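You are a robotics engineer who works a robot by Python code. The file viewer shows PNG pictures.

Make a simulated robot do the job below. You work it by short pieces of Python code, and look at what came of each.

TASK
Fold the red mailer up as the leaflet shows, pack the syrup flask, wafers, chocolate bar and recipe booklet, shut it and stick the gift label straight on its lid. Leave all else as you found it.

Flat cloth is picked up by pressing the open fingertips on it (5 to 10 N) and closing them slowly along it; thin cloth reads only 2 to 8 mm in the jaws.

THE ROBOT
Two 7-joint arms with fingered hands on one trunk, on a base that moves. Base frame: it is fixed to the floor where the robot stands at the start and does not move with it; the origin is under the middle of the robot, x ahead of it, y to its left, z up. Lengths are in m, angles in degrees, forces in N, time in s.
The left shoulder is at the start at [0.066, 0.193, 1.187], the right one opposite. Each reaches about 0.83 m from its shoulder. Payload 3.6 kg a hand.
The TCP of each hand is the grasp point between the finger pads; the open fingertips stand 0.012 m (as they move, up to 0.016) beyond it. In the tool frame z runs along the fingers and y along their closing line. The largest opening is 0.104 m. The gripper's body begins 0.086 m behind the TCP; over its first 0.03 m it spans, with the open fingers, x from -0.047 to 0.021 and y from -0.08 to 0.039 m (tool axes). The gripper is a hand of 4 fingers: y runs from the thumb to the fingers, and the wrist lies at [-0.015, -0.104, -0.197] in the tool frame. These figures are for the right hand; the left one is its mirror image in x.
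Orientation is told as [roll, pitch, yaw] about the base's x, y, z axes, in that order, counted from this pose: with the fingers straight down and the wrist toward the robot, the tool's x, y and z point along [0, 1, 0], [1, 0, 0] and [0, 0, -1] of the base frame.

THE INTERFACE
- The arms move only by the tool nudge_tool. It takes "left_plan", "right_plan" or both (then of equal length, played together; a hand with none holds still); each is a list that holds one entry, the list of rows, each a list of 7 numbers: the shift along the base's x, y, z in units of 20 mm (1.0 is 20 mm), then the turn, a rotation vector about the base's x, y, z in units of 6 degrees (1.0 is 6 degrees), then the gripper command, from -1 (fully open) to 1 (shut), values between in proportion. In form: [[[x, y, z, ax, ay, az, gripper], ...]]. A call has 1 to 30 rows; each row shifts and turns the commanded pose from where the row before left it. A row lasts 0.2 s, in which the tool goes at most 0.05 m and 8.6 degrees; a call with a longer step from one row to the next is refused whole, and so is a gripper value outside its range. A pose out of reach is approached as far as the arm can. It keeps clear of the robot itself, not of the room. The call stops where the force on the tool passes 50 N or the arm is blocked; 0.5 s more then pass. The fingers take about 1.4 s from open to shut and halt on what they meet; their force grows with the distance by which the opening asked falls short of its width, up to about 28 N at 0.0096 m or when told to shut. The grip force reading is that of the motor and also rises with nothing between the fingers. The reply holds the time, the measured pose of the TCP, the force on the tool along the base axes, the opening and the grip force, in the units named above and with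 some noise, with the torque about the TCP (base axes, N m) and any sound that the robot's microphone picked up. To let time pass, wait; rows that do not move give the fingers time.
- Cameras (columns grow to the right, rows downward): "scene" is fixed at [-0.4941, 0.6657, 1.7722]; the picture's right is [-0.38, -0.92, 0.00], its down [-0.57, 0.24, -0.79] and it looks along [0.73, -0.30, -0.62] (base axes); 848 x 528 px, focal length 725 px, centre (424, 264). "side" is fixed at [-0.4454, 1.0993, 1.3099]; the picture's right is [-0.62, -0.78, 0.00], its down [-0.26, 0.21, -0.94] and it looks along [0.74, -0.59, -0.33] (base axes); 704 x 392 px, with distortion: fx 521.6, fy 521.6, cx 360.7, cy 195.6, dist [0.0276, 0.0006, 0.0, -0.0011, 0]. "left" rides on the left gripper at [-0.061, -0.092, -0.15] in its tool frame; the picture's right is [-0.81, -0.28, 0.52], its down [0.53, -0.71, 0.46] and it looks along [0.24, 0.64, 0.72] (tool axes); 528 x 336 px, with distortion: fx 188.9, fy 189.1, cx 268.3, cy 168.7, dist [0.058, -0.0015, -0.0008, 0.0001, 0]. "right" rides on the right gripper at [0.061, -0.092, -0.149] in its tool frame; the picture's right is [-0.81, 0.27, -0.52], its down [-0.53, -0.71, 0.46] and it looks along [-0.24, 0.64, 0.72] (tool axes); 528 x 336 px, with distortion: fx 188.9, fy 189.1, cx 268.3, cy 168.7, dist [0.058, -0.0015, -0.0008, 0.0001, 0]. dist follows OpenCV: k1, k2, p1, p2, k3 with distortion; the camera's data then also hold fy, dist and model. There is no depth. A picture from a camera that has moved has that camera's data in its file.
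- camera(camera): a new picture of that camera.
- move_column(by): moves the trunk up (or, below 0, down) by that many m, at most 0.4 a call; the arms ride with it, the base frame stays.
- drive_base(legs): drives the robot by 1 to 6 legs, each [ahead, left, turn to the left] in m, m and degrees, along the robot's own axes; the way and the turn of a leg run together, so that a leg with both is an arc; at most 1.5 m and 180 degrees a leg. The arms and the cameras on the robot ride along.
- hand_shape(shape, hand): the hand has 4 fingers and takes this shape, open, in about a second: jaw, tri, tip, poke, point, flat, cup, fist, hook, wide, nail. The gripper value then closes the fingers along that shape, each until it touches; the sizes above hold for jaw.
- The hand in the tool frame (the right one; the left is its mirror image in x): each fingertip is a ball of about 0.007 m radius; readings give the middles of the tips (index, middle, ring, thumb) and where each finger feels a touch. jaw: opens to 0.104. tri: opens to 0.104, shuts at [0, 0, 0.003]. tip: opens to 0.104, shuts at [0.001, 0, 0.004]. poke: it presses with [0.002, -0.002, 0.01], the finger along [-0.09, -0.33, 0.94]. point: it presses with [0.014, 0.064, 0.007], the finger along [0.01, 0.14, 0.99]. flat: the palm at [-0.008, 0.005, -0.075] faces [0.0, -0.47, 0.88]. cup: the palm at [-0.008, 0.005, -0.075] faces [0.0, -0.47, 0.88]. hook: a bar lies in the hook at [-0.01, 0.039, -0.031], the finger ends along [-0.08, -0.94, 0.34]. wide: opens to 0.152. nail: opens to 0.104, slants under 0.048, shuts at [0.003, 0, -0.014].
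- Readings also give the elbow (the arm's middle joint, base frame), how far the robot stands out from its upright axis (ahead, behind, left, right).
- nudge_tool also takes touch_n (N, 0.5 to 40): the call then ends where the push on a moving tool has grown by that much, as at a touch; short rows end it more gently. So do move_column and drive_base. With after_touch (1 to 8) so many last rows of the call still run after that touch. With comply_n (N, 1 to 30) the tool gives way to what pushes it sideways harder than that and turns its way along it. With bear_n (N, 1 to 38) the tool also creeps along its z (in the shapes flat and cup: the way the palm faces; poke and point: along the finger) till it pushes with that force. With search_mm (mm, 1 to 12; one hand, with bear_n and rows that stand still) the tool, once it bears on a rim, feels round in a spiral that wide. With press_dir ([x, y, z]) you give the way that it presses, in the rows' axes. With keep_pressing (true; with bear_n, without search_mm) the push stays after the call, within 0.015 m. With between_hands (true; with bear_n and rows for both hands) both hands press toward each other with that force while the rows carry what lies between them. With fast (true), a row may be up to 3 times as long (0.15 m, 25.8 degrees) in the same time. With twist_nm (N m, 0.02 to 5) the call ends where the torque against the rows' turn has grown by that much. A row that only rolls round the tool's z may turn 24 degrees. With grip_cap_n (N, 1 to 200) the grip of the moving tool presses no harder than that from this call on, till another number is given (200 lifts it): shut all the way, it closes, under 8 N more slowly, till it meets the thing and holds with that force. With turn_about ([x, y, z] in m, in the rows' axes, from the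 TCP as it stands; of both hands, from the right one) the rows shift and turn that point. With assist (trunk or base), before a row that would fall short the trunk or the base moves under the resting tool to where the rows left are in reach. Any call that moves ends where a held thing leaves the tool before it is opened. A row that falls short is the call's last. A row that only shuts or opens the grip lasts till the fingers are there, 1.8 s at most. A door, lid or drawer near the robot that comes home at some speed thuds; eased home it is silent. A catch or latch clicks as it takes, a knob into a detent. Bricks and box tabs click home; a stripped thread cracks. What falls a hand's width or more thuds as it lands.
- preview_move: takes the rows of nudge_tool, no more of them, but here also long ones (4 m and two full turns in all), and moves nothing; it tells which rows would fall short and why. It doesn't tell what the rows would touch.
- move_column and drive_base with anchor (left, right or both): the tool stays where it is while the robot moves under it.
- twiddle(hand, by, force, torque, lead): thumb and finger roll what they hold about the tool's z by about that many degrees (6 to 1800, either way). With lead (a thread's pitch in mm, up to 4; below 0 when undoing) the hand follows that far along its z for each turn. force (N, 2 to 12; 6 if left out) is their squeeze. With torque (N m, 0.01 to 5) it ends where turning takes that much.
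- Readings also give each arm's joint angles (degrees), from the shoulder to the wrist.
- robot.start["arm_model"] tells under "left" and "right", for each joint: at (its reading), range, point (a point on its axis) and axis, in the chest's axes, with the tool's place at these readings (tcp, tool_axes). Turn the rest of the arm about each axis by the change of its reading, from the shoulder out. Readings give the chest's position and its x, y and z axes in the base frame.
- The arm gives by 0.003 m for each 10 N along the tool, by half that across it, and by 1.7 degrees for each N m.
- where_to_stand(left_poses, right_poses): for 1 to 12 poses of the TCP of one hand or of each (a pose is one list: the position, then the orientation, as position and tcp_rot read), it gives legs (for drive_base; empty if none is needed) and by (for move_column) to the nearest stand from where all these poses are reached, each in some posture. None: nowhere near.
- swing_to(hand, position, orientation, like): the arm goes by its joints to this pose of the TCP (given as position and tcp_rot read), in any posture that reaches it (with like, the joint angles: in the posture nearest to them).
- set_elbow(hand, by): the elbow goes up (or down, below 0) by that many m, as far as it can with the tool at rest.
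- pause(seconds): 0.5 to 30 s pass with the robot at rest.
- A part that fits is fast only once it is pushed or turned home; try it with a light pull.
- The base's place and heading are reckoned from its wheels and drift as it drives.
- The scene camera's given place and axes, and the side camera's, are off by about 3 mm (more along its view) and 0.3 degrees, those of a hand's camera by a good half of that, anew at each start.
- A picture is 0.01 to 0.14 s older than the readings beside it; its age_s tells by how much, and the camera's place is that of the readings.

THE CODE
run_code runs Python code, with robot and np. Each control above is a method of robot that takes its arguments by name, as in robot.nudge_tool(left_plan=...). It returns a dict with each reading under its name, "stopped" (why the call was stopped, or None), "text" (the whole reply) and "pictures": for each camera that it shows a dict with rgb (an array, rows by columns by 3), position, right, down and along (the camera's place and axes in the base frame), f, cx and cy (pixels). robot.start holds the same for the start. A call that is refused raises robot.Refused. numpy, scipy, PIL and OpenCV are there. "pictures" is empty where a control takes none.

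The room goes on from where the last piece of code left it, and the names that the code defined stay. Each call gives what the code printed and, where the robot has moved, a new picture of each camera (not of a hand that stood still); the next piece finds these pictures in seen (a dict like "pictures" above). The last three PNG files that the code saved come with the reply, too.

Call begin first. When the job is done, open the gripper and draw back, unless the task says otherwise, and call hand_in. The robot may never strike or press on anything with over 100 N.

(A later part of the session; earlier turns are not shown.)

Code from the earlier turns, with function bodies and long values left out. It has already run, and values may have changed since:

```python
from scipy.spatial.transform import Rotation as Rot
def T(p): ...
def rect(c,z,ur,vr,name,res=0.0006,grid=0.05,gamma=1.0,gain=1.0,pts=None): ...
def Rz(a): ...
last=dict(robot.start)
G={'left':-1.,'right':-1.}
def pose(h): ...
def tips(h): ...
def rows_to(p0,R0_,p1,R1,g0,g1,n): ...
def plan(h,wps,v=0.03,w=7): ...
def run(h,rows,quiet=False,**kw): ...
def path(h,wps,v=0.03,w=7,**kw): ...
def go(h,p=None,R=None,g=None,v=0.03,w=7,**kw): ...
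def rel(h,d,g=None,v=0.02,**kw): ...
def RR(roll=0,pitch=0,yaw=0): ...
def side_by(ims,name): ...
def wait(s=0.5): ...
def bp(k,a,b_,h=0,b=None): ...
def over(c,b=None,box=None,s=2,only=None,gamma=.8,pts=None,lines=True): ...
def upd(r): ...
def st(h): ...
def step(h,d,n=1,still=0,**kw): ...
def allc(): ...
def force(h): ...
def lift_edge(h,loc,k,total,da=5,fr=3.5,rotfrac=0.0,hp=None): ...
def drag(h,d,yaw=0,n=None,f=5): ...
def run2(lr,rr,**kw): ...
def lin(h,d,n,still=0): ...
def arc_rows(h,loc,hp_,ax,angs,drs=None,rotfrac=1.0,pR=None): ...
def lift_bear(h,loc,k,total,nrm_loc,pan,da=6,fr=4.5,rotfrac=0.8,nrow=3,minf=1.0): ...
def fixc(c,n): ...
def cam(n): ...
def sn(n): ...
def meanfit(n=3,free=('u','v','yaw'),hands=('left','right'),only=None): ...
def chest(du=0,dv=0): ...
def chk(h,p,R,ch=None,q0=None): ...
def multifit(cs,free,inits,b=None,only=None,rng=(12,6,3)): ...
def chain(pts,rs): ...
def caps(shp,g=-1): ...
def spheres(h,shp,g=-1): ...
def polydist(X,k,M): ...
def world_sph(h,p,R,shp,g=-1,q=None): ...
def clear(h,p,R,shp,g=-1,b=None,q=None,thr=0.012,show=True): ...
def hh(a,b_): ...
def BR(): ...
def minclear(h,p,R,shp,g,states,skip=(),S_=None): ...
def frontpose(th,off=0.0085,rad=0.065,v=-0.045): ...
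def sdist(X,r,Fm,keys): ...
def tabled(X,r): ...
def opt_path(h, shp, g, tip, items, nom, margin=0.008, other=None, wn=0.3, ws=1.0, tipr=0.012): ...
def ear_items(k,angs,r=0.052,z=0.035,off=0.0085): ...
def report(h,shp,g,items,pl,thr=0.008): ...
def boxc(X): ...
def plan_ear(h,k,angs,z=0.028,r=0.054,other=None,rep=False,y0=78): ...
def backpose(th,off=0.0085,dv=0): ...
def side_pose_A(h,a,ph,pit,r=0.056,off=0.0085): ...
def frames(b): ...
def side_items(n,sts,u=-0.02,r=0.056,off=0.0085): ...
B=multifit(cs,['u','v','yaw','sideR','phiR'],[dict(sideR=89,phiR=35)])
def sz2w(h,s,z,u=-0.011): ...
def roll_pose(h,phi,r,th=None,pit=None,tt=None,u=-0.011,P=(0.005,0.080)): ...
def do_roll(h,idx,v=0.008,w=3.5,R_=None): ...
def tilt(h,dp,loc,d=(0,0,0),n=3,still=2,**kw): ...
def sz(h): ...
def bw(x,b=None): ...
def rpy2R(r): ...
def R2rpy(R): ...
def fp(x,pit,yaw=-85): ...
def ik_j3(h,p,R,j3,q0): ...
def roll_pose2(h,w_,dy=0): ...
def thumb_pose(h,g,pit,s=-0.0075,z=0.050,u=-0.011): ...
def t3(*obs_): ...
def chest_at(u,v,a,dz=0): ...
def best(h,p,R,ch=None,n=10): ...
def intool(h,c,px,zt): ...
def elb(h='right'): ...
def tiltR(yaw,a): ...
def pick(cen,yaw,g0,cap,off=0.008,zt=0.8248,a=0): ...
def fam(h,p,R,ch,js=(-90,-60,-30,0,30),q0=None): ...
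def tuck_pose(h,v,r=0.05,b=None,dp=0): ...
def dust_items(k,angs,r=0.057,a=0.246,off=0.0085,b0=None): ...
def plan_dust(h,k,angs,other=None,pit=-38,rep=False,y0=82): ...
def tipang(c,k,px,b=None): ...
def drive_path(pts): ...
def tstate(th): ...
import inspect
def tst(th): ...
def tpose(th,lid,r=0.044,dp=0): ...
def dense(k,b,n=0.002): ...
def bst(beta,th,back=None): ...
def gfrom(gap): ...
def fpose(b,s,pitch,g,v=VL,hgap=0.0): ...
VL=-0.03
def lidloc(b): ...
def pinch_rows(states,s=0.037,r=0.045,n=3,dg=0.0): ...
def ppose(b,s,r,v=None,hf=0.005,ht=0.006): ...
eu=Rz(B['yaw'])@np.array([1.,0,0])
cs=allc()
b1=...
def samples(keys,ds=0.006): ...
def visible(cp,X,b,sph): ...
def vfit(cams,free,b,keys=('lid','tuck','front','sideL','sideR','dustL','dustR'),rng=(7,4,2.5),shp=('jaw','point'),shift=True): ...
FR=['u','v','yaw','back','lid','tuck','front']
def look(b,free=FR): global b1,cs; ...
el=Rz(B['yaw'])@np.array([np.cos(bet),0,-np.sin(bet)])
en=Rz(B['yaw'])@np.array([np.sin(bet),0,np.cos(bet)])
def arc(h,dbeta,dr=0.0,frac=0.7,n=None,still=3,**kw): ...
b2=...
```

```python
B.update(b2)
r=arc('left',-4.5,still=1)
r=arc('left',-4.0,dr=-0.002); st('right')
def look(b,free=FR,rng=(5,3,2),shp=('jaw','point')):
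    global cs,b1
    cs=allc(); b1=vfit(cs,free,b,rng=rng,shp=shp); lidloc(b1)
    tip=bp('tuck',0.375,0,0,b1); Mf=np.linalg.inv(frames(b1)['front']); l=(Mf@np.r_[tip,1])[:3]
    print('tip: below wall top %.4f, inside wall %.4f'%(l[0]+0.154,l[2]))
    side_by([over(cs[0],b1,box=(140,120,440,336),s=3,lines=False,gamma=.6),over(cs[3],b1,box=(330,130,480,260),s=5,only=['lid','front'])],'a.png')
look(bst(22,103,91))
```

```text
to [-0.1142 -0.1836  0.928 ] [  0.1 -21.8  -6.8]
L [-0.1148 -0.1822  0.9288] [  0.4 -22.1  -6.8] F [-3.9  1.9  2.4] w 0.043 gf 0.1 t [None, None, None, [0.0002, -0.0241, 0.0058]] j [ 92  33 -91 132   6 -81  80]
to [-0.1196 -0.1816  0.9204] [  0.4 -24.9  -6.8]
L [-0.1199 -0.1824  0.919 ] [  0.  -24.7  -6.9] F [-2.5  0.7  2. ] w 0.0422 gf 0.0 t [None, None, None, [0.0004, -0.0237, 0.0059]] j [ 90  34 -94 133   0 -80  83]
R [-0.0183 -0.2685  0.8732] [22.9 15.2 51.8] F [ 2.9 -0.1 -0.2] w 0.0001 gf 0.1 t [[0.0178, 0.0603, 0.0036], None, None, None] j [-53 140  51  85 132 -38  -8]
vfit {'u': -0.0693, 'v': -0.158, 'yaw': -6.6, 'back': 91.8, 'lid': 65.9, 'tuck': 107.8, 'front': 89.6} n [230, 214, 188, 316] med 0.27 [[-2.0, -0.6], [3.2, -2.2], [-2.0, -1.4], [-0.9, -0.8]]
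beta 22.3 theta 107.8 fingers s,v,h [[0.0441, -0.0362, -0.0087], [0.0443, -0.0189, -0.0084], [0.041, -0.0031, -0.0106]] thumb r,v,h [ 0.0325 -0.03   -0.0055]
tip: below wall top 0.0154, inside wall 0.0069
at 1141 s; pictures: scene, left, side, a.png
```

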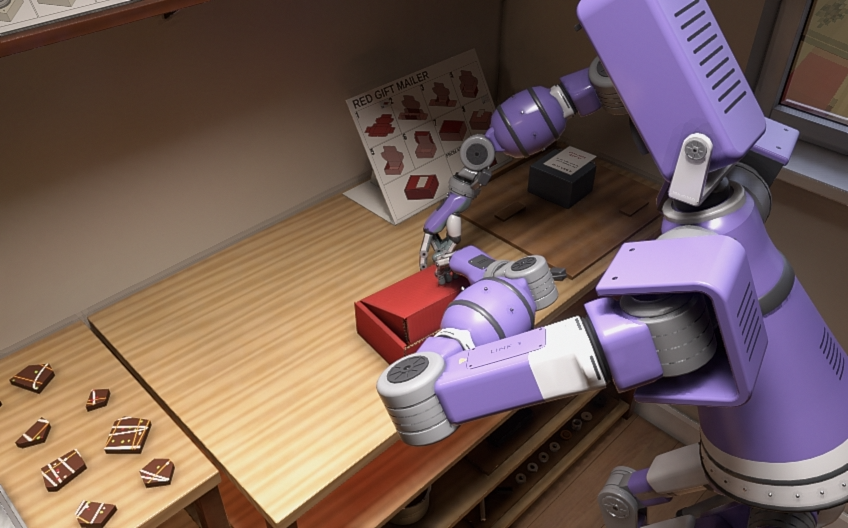

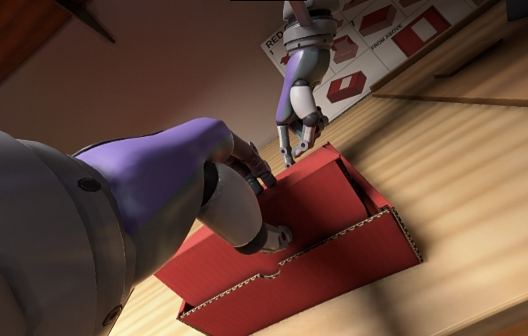

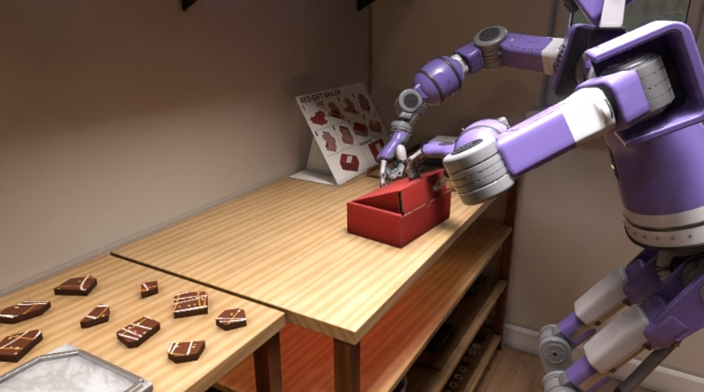

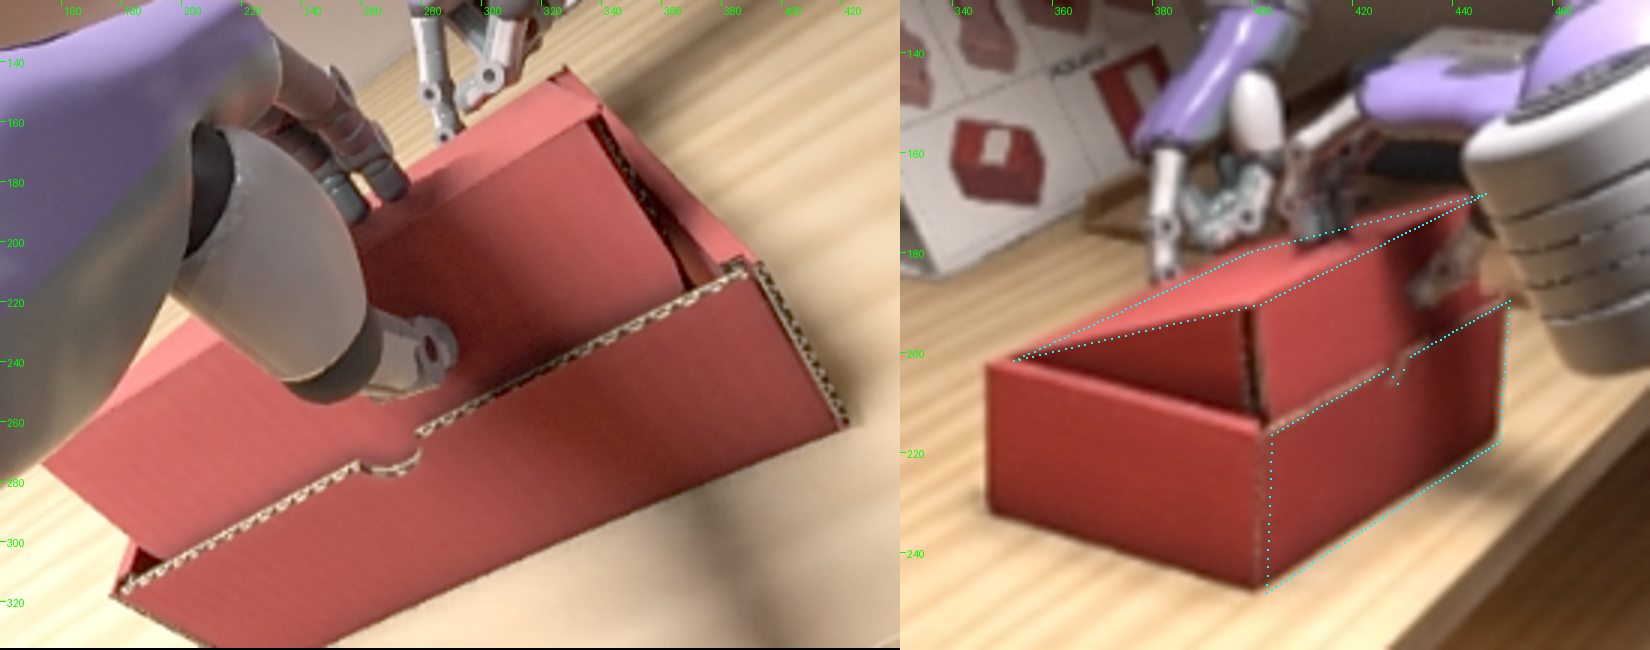

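```python
B.update(b1)
p0,R_=pose('left'); g0=G['left']; rows=[]; pp,Rp=p0,R_
for beta,pt,g,s in [(21.5,-21,0.08,0.044),(20.7,-16,-0.05,0.044),(20,-11,-0.2,0.044),(19,-6,-0.35,0.043)]:
    p1,R1=fpose(bst(beta,103,91.8),s,pt,g,v=VL); rr=rows_to(pp,Rp,p1,R1,g,g,2); rows+=rr; pp,Rp=p1,R1; print(p1.round(4))
r=run('left',rows+[[0,0,0,0,0,0,g]]*3); st('right')
look(bst(19,102,91.5))
```

```text
[-0.1234 -0.1819  0.9178]
[-0.1278 -0.1814  0.9182]
[-0.1325 -0.1808  0.9193]
[-0.1382 -0.1802  0.9209]
L [-0.1367 -0.1816  0.9208] [-0.1 -6.6 -6.8] F [1.5 0.2 1.8] w 0.0705 gf 0.1 t [None, [0.0109, 0.043, 0.0121], None, None] j [ 97  31 -88 130  29 -84  77]
R [-0.0182 -0.2686  0.8728] [23.  15.4 52. ] F [-0.  0. -0.] w 0.096 gf 0.1 t  j [-53 140  51  85 132 -38  -8]
vfit {'u': -0.0713, 'v': -0.1565, 'yaw': -7.1, 'back': 91.3, 'lid': 69.5, 'tuck': 104.5, 'front': 88.6} n [227, 224, 98, 325] med 0.25 [[-0.8, -1.4], [3.0, -2.4], [-1.8, -1.8], [-0.9, -0.7]]
beta 19.2 theta 104.5 fingers s,v,h [[0.045, -0.039, -0.0088], [0.0476, -0.0212, -0.0081], [0.0435, -0.0046, -0.0126]] thumb r,v,h [ 0.0194 -0.0334 -0.0368]
tip: below wall top 0.0229, inside wall 0.0054
at 1143 s; pictures: scene, right, left, side, a.png
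```

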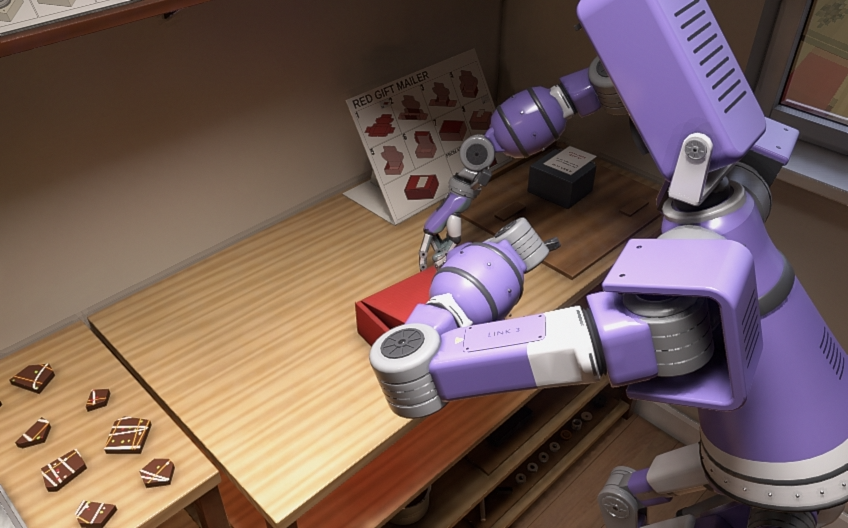

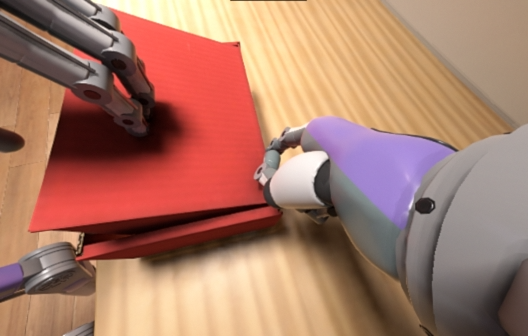

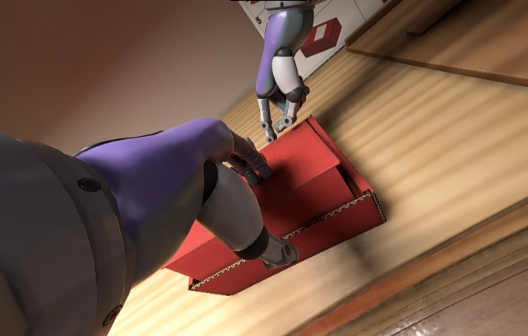

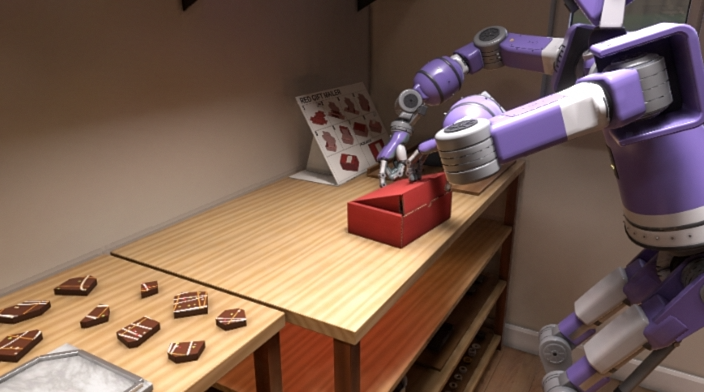

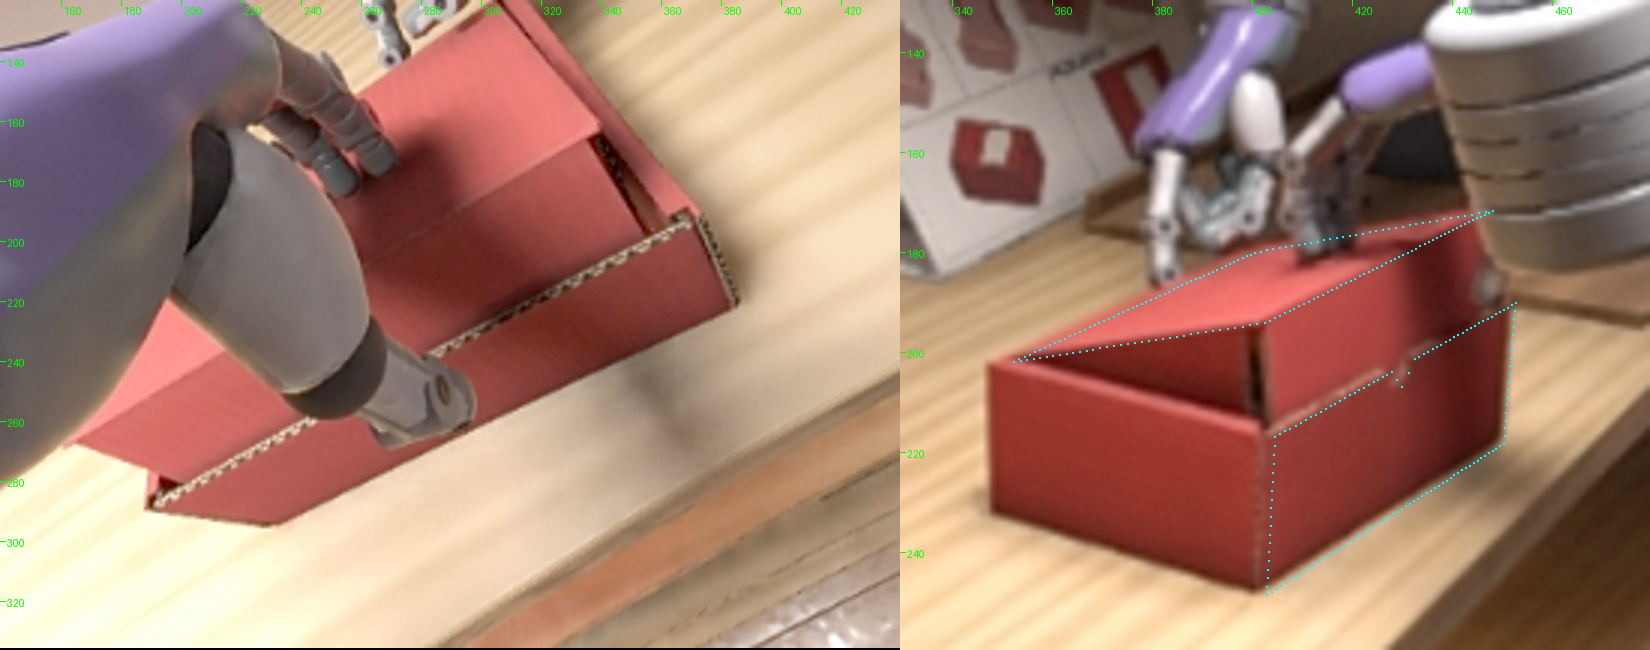

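```python
B.update(b1); g=G['left']
for beta in [14,9,5]:
    p1,R1=fpose(bst(beta,100,91.3),0.045,-6.5,g,v=VL-0.003)
    r=go('left',p1,R1,v=0.003,touch_n=8); 
    if r['stopped']: break
wait(0.6); st('left'); st('right')
look(bst(5,95,91))
```

```text
L [-0.1404 -0.1808  0.9113] [-0.1 -6.5 -6.7] F [0.5 0.4 0.8] w 0.0699 gf 0.0 t [None, [0.0112, 0.0411, 0.0117], None, None] j [ 95  31 -89 131  27 -84  77]
L [-0.145  -0.1798  0.9035] [ 0.3 -6.3 -7.3] F [1.2 0.2 1.7] w 0.0708 gf 0.0 t [None, [0.0083, 0.0429, 0.0123], None, None] j [ 94  32 -90 131  26 -83  77]
L [-0.146  -0.179   0.8945] [-0.3 -6.4 -7.2] F [-0.1  0.3  1.5] w 0.0705 gf 0.0 t [None, [0.0097, 0.0419, 0.0124], None, None] j [ 93  32 -90 130  24 -82  77]
L [-0.1458 -0.1788  0.8942] [ 0.1 -6.4 -7.2] F [0.3 0.7 1.1] w 0.0702 gf 0.0 t [None, [0.009, 0.0419, 0.0115], None, None] j [ 93  32 -90 130  24 -82  77]
R [-0.0182 -0.2686  0.8729] [23.  15.4 52. ] F [ 0.   0.  -0.2] w 0.096 gf 0.0 t  j [-53 140  51  85 132 -38  -8]
vfit {'u': -0.0703, 'v': -0.1578, 'yaw': -7.2, 'back': 91.5, 'lid': 85.1, 'tuck': 78.9, 'front': 88.4} n [185, 225, 115, 334] med 0.23 [[-1.9, -0.5], [2.0, -3.4], [-2.0, -1.5], [-1.1, -0.1]]
beta 3.4 theta 78.9 fingers s,v,h [[0.0442, -0.0364, -0.01], [0.0448, -0.0199, -0.0095], [0.0426, -0.0021, -0.0138]] thumb r,v,h [ 0.0125 -0.0305 -0.0384]
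tip: below wall top 0.0605, inside wall -0.0159
at 1148 s; pictures: scene, left, side, a.png
```

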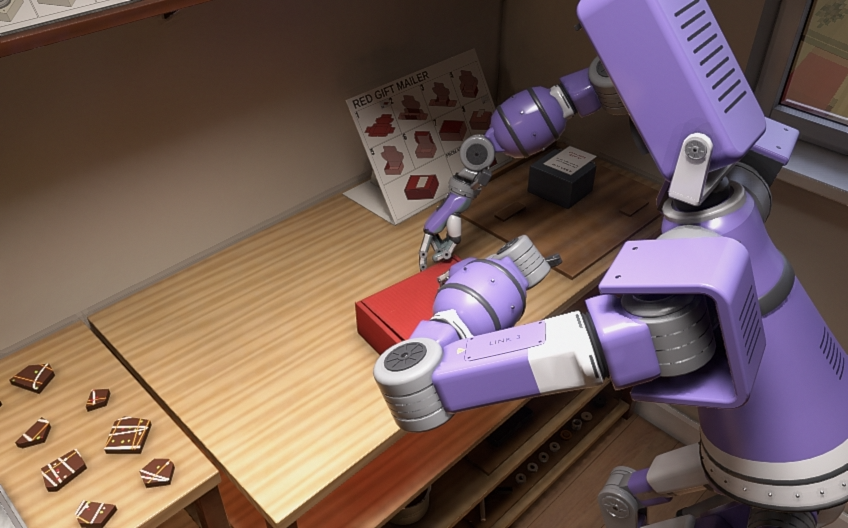

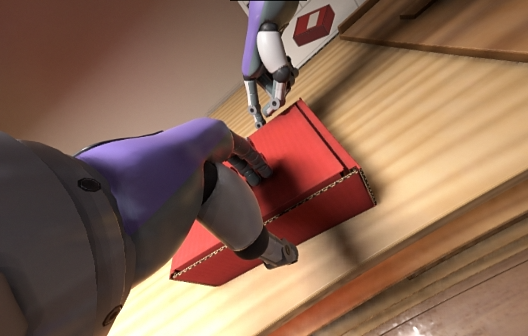

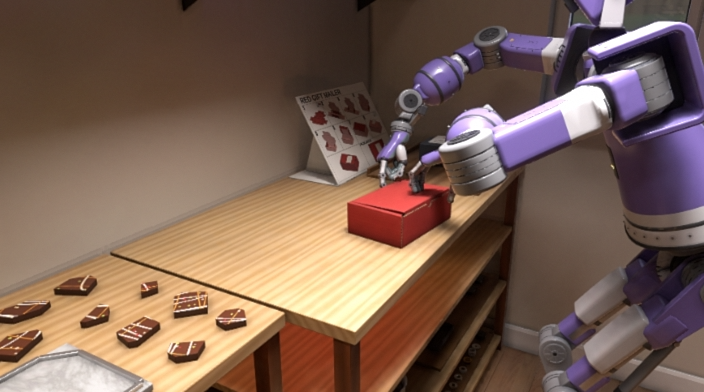

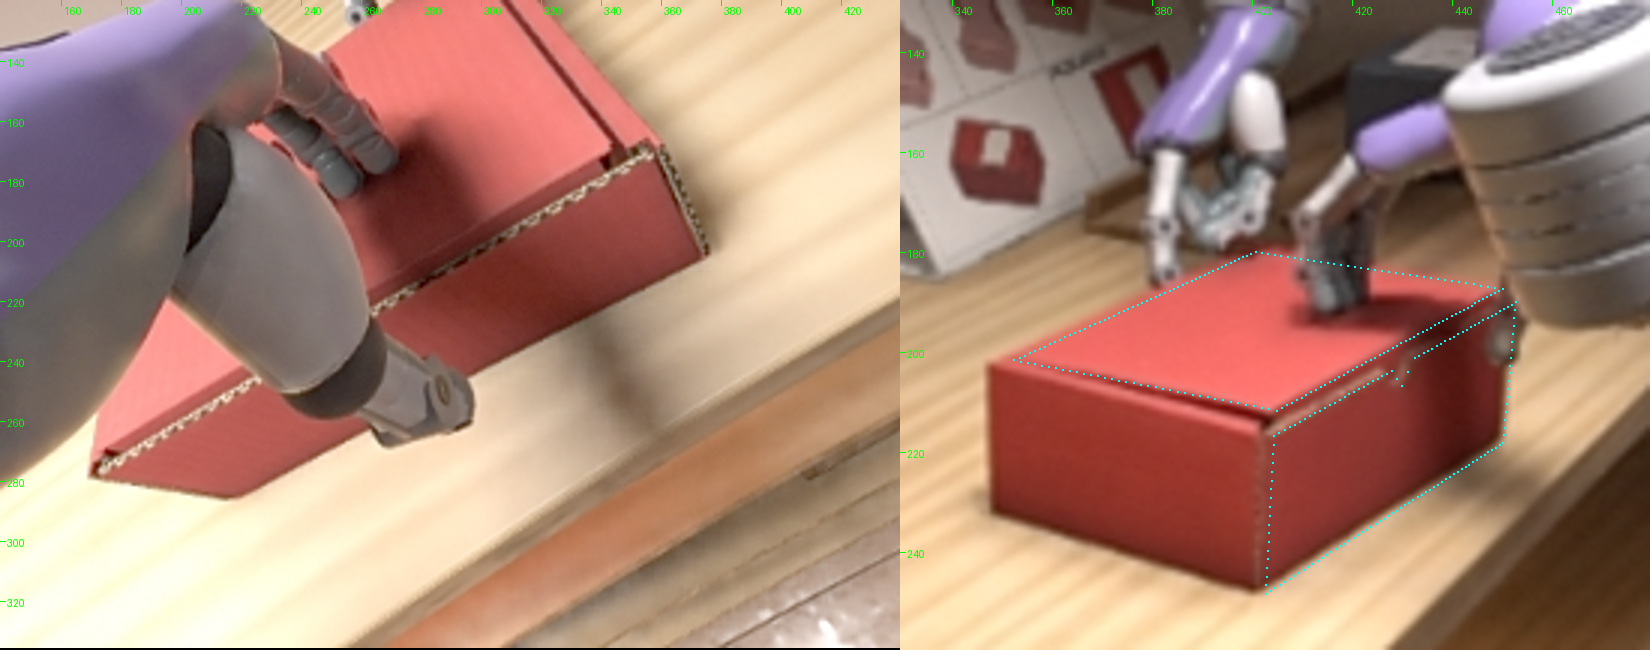

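```python
B.update(b1,tuck=92)
for i in range(7):
    r=step('left',[0,0,-0.002],n=1,still=2)
    if force('left')[2]>6: break
look(bst(-1,90,91),free=['u','v','yaw','back','lid','front'])
```

```text
L [-0.1459 -0.1817  0.8914] [-0.  -6.4 -7.2] F [ 0.2 -0.1  1. ] w 0.0702 gf 0.1 t [None, [0.0067, 0.0415, 0.0123], None, None] j [ 93  32 -90 130  24 -82  77]
L [-0.1457 -0.1805  0.8913] [ 0.  -6.3 -7.2] F [-0.2  0.5  1.4] w 0.0703 gf 0.0 t [None, [0.0095, 0.0423, 0.0119], None, None] j [ 92  32 -90 130  24 -82  77]
L [-0.1453 -0.18    0.8889] [ 0.  -6.3 -7.2] F [-0.2 -0.3  1.2] w 0.0705 gf 0.0 t [None, [0.0079, 0.0427, 0.0126], None, None] j [ 92  32 -91 130  23 -82  77]
L [-0.1465 -0.1802  0.8855] [-0.  -6.4 -7.2] F [ 0.  -0.   0.9] w 0.0705 gf 0.1 t [None, [0.0083, 0.0425, 0.0114], None, None] j [ 92  32 -91 130  23 -82  77]
L [-0.1463 -0.1817  0.8836] [ 0.  -6.5 -7.3] F [-0.  -0.1  2.3] w 0.0704 gf 0.1 t [None, [0.0092, 0.0421, 0.0114], None, None] j [ 92  32 -91 130  23 -82  77]
L [-0.1465 -0.1824  0.8849] [ 0.1 -6.7 -7.3] F [ 0.1 -1.   5.3] w 0.0705 gf 0.1 t [None, [0.0087, 0.0421, 0.0115], None, None] j [ 92  32 -91 130  22 -82  77]
L [-0.1463 -0.1821  0.8847] [ 0.  -7.  -7.3] F [-0.5 -0.8  7.6] w 0.0705 gf 0.1 t [None, [0.0094, 0.0411, 0.0116], None, None] j [ 91  32 -91 130  22 -81  77]
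vfit {'u': -0.0728, 'v': -0.1581, 'yaw': -7.5, 'back': 93.0, 'lid': 87.9, 'front': 88.2} n [224, 266, 127, 342] med 0.36 [[-3.0, -0.3], [4.7, -3.7], [-3.3, -2.7], [-2.4, 0.0]]
beta -0.8 theta 90.0 fingers s,v,h [[0.0495, -0.0393, -0.0086], [0.049, -0.022, -0.0088], [0.0481, -0.005, -0.0124]] thumb r,v,h [ 0.001  -0.0336 -0.0355]
tip: below wall top 0.0742, inside wall 0.0005
at 1153 s; pictures: scene, left, side, a.png
```

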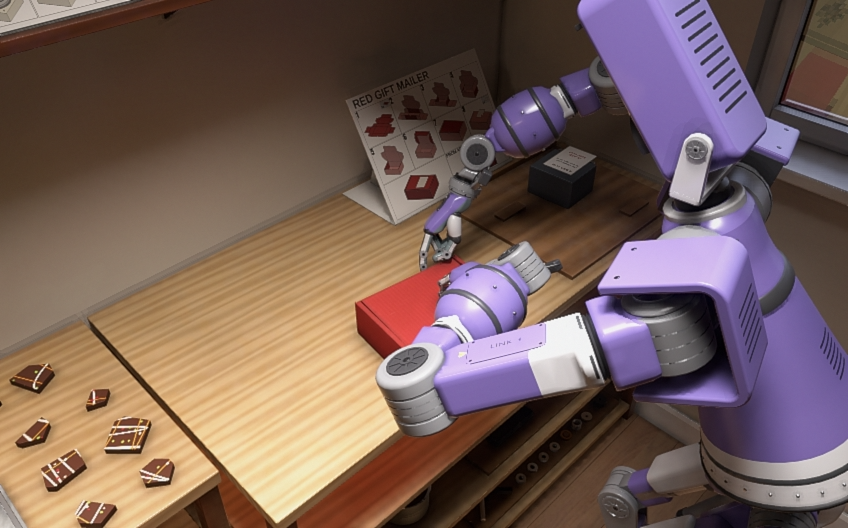

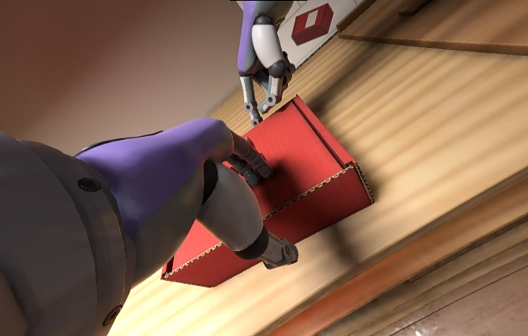

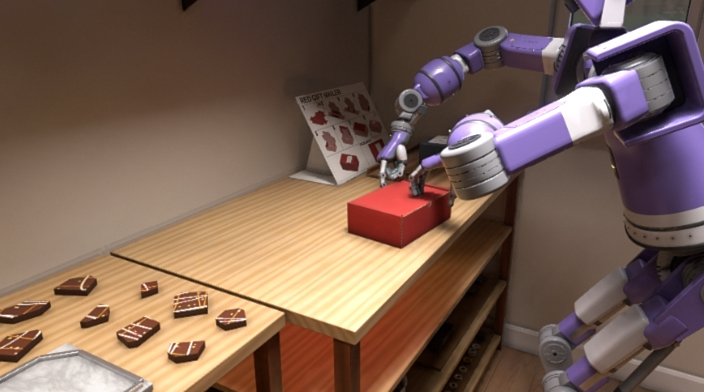

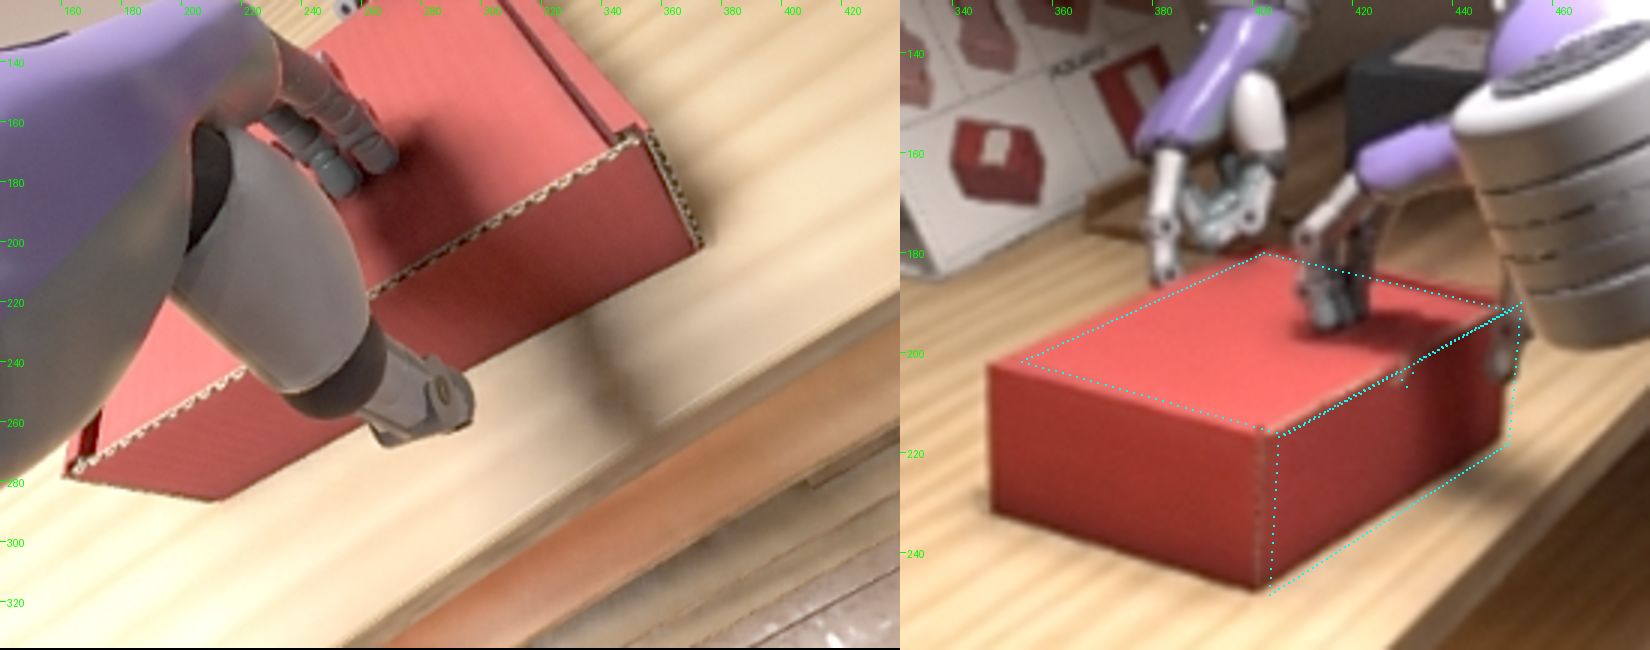

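```python
wait(3)
for dz in [0.004,0.003,0.004,0.005,0.008]:
    r=step('left',[0,0,dz],n=2,still=3)
wait(2); st('left')
look(bst(0,90,91),free=['u','v','yaw','back','lid','front'])
```

```text
L [-0.1468 -0.1809  0.8852] [ 0.1 -6.6 -7.2] F [-1.  -0.8  3.3] w 0.0708 gf 0.0 t [None, [0.0088, 0.0413, 0.0122], None, None] j [ 92  32 -92 129  22 -81  78]
L [-0.1462 -0.1816  0.8874] [ 0.  -6.3 -7.2] F [-0.2  0.  -0. ] w 0.0708 gf 0.1 t  j [ 92  32 -91 130  23 -82  78]
L [-0.1458 -0.1809  0.8914] [ 0.  -6.3 -7.2] F [-0.   0.1 -0.4] w 0.0708 gf 0.0 t  j [ 93  32 -91 130  24 -82  78]
L [-0.146  -0.1805  0.8959] [ 0.  -6.3 -7.2] F [ 0.  -0.2 -0.2] w 0.0708 gf 0.0 t  j [ 93  32 -90 130  25 -82  77]
L [-0.1458 -0.1796  0.9045] [ 0.  -6.3 -7.2] F [-0.  -0.1  0. ] w 0.0708 gf 0.1 t  j [ 94  32 -90 131  26 -83  77]
L [-0.1458 -0.1796  0.9044] [ 0.  -6.3 -7.2] F [-0.1 -0.  -0.1] w 0.0708 gf 0.1 t  j [ 94  32 -90 131  26 -83  77]
vfit {'u': -0.0723, 'v': -0.1578, 'yaw': -7.4, 'back': 92.9, 'lid': 87.8, 'front': 88.2} n [241, 258, 101, 364] med 0.33 [[-3.3, -1.3], [4.0, -3.5], [-2.8, -2.6], [-2.1, 0.0]]
beta -0.8 theta 90.0 fingers s,v,h [[0.0494, -0.037, -0.0277], [0.0489, -0.0198, -0.028], [0.048, -0.0027, -0.0315]] thumb r,v,h [-0.019  -0.0314 -0.0357]
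tip: below wall top 0.0741, inside wall 0.0005
at 1164 s; pictures: scene, left, side, a.png
```

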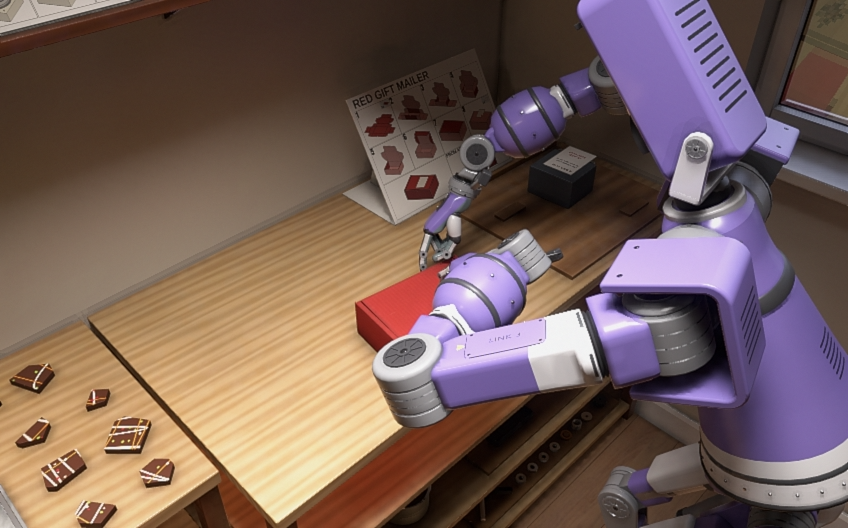

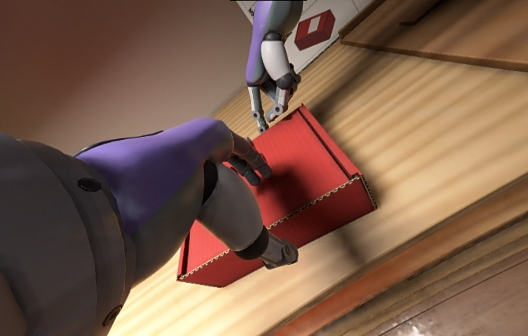

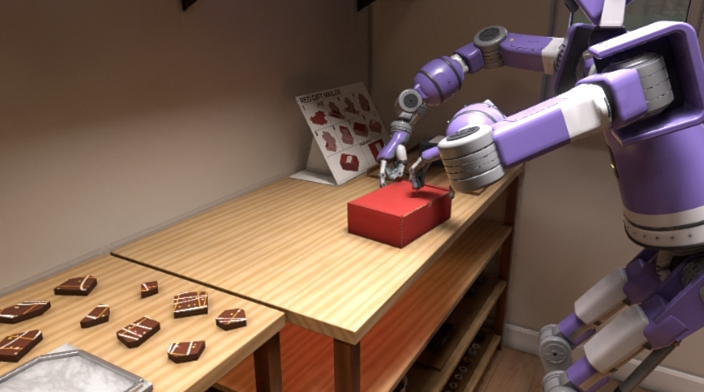

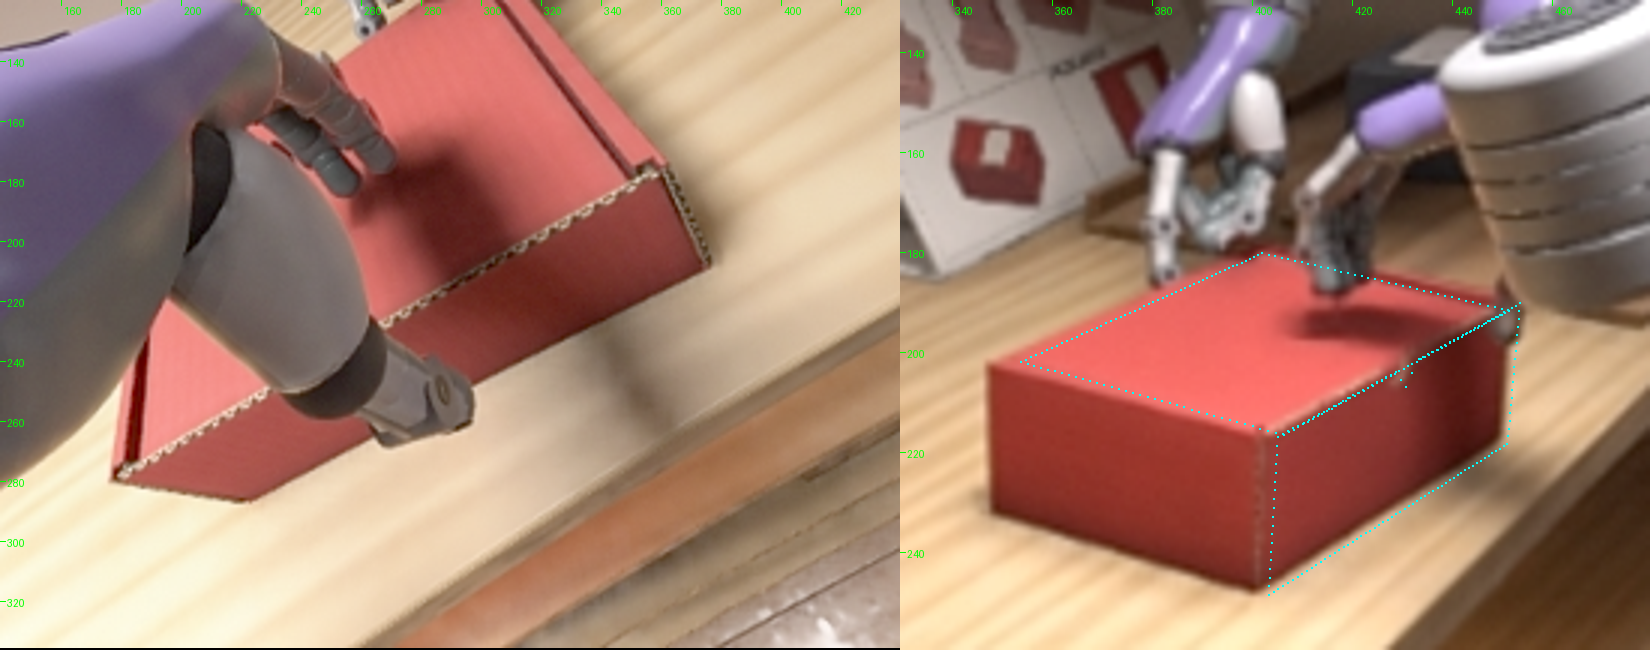

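```python
B.update(u=-0.0703,v=-0.158,yaw=-7.2,back=91.5,lid=89.3,tuck=90,front=88.3)
r=step('right',eu*0.010,n=2); r=rel('right',[0,0,0.08],v=0.02)
r=rel('left',[0.02,0.03,0.12],v=0.025)
Rv=RR(0,-50,5)
w=[(np.array([0.02,-0.36,1.0]),RR(0,-15,35)),(np.array([0.10,-0.46,0.98]),Rv)]
t=robot.preview_move(right_plan=[plan('right',w,v=0.03,w=7)])['text']; print(t)
if 'every row' in t: r=path('right',w,v=0.03,w=7); wait(0.5)
cs=allc()
over(cs[1],lines=False,s=3).save('a.png')
```

```text
R [-0.0082 -0.27    0.8732] [23.  15.4 52. ] F [ 0.1 -0.   0.2] w 0.096 gf 0.0 t  j [-54 141  52  82 133 -40 -10]
R [-0.0088 -0.2701  0.9531] [22.9 15.3 51.9] F [-0.  -0.1  0. ] w 0.096 gf 0.1 t  j [-44 138  52  86 133 -47  -5]
L [-0.127  -0.1499  1.0243] [ 0.  -6.2 -7.2] F [ 1.1 -0.1  0.3] w 0.0708 gf 0.1 t  j [108  36 -76 132  49 -87  70]
every row is in reach
right fingertips at the last pose, as now bent (base frame): [[0.744, 0.07, 1.027], [0.676, 0.009, 1.011], [0.678, -0.007, 1.012], [0.706, 0.055, 1.02]]
R [ 0.101  -0.4607  0.98  ] [  0.1 -49.9   4.9] F [-0.6 -0.6 -0.1] w 0.096 gf 0.1 t  j [-56 108  47 115 -31 -61 127]
at 1171 s; pictures: scene, right, left, side, a.png
```

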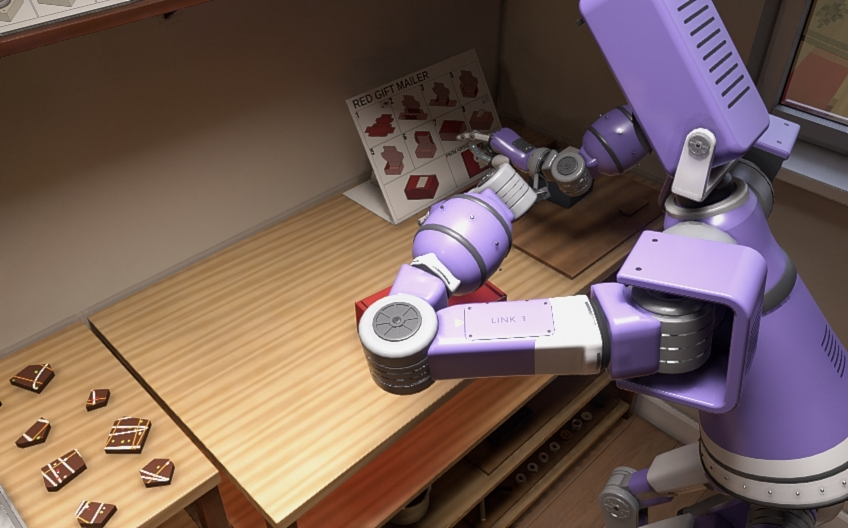

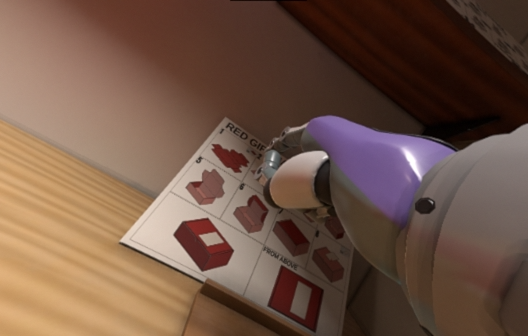

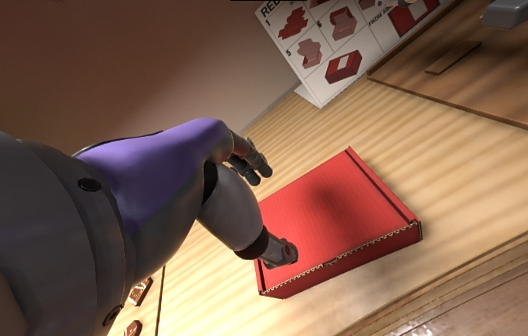

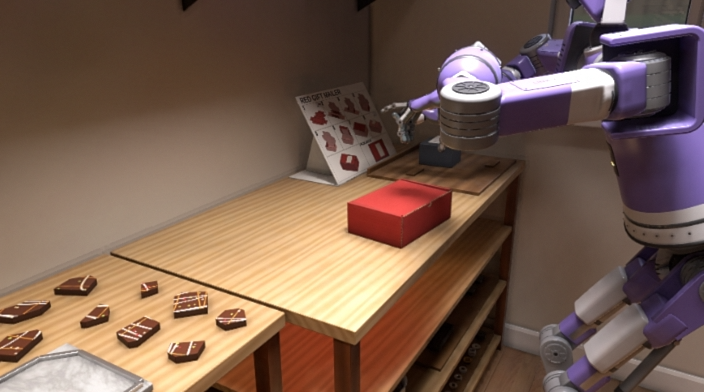

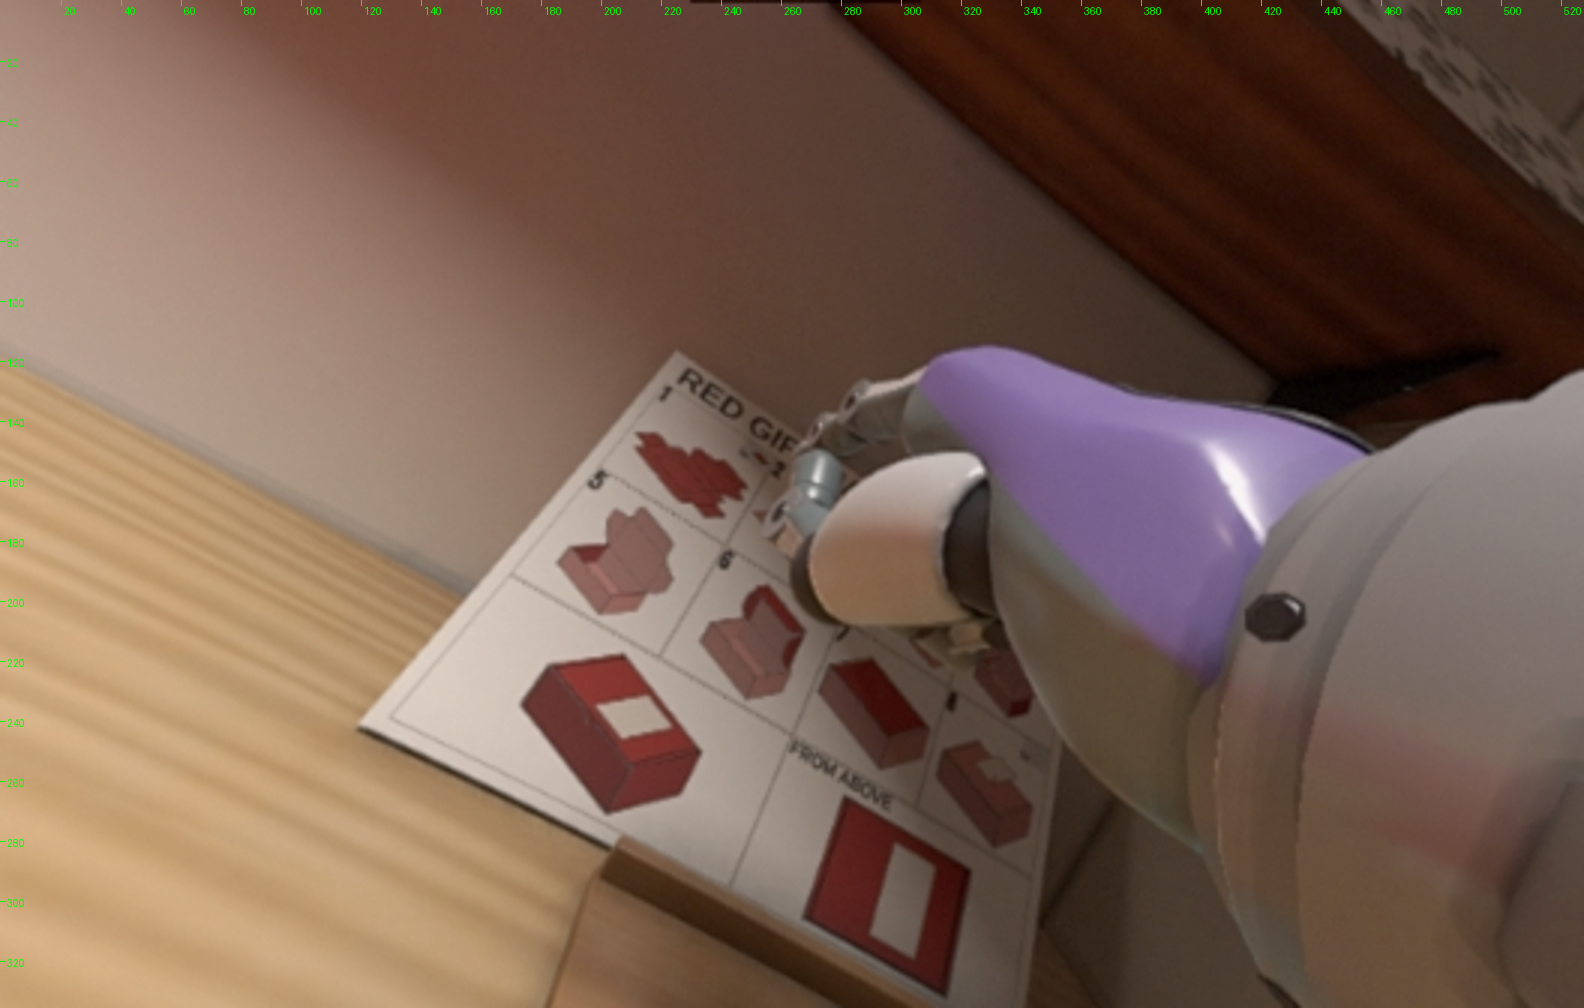

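```python
print(t3((cs[1],(296,299)),(cs[2],(479,156))), t3((cs[1],(328,263)),(cs[2],(482,119))), t3((cs[1],(119,242)),(cs[2],(392,224))))
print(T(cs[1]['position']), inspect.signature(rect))
def camR(h,p,R):
    loc=np.array([0.061,-0.092,-0.149]) if h=='right' else np.array([-0.061,-0.092,-0.15]); d=np.array([-0.24 if h=='right' else 0.24,0.64,0.72])
    return p+R@loc,R@d
for p,R in [(np.array([0.16,-0.58,1.03]),RR(0,-30,-20)),(np.array([0.17,-0.60,1.02]),RR(0,-25,-30))]:
    print([x.round(3) for x in camR('right',p,R)]); chk('right',p,R,q0=np.array(last['right_joint angles']))
```

```text
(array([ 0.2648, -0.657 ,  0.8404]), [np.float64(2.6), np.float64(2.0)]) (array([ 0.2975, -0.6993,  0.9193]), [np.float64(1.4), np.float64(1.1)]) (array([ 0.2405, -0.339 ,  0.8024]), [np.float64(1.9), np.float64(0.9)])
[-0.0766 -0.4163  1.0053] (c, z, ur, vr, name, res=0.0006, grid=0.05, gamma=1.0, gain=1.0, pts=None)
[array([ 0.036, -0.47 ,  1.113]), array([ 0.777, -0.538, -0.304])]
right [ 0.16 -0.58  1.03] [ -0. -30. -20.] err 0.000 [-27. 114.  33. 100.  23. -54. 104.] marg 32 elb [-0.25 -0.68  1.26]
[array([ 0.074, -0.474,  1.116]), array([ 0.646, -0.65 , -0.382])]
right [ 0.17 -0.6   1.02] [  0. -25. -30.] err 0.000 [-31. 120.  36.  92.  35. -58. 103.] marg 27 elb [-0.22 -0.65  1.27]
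at 1171 s; pictures: none, as the robot has not moved
```

```python
p,R=np.array([0.225,-0.635,0.995]),RR(0,-52,-8)
q=chk('right',p,R,q0=np.array(last['right_joint angles']))
X,rr,loc=world_sph('right',p,R,'point',-1,q); print((X[:,2]-rr).min(),(X[:,0]+rr).max(),(X[:,1]-rr).min())
w=[(np.array([0.15,-0.55,1.02]),RR(0,-50,-3)),(p,R)]
t=robot.preview_move(right_plan=[plan('right',w,v=0.03,w=7)])['text']; print(t)
if 'every row' in t: r=path('right',w,v=0.02,w=7); wait(0.6)
print(elb('right'))
cs=allc()
over(cs[1],lines=False,s=3).save('a.png')
```

```text
right [ 0.225 -0.635  0.995] [  0. -52.  -8.] err 0.000 [-50. 117.  34.  76. -32. -45. 152.] marg 16 elb [-0.22 -0.66  1.21]
0.9913321922640556 0.2719186292108915 -0.7280052933946128
every row is in reach
right fingertips at the last pose, as now bent (base frame): [[0.929, -0.053, 1.043], [0.849, -0.098, 1.023], [0.848, -0.113, 1.025], [0.888, -0.059, 1.035]]
R [ 0.2233 -0.6365  0.9937] [  0.2 -52.2  -8.3] F [ 0.4 -0.9 -0.1] w 0.096 gf 0.0 t  j [-57 112  48  77 -33 -42 144]
   elbow [-0.234 -0.678  1.187] [0.71, 0.26, 0.417, 0.586]
None
at 1174 s; pictures: scene, right, side, a.png
```

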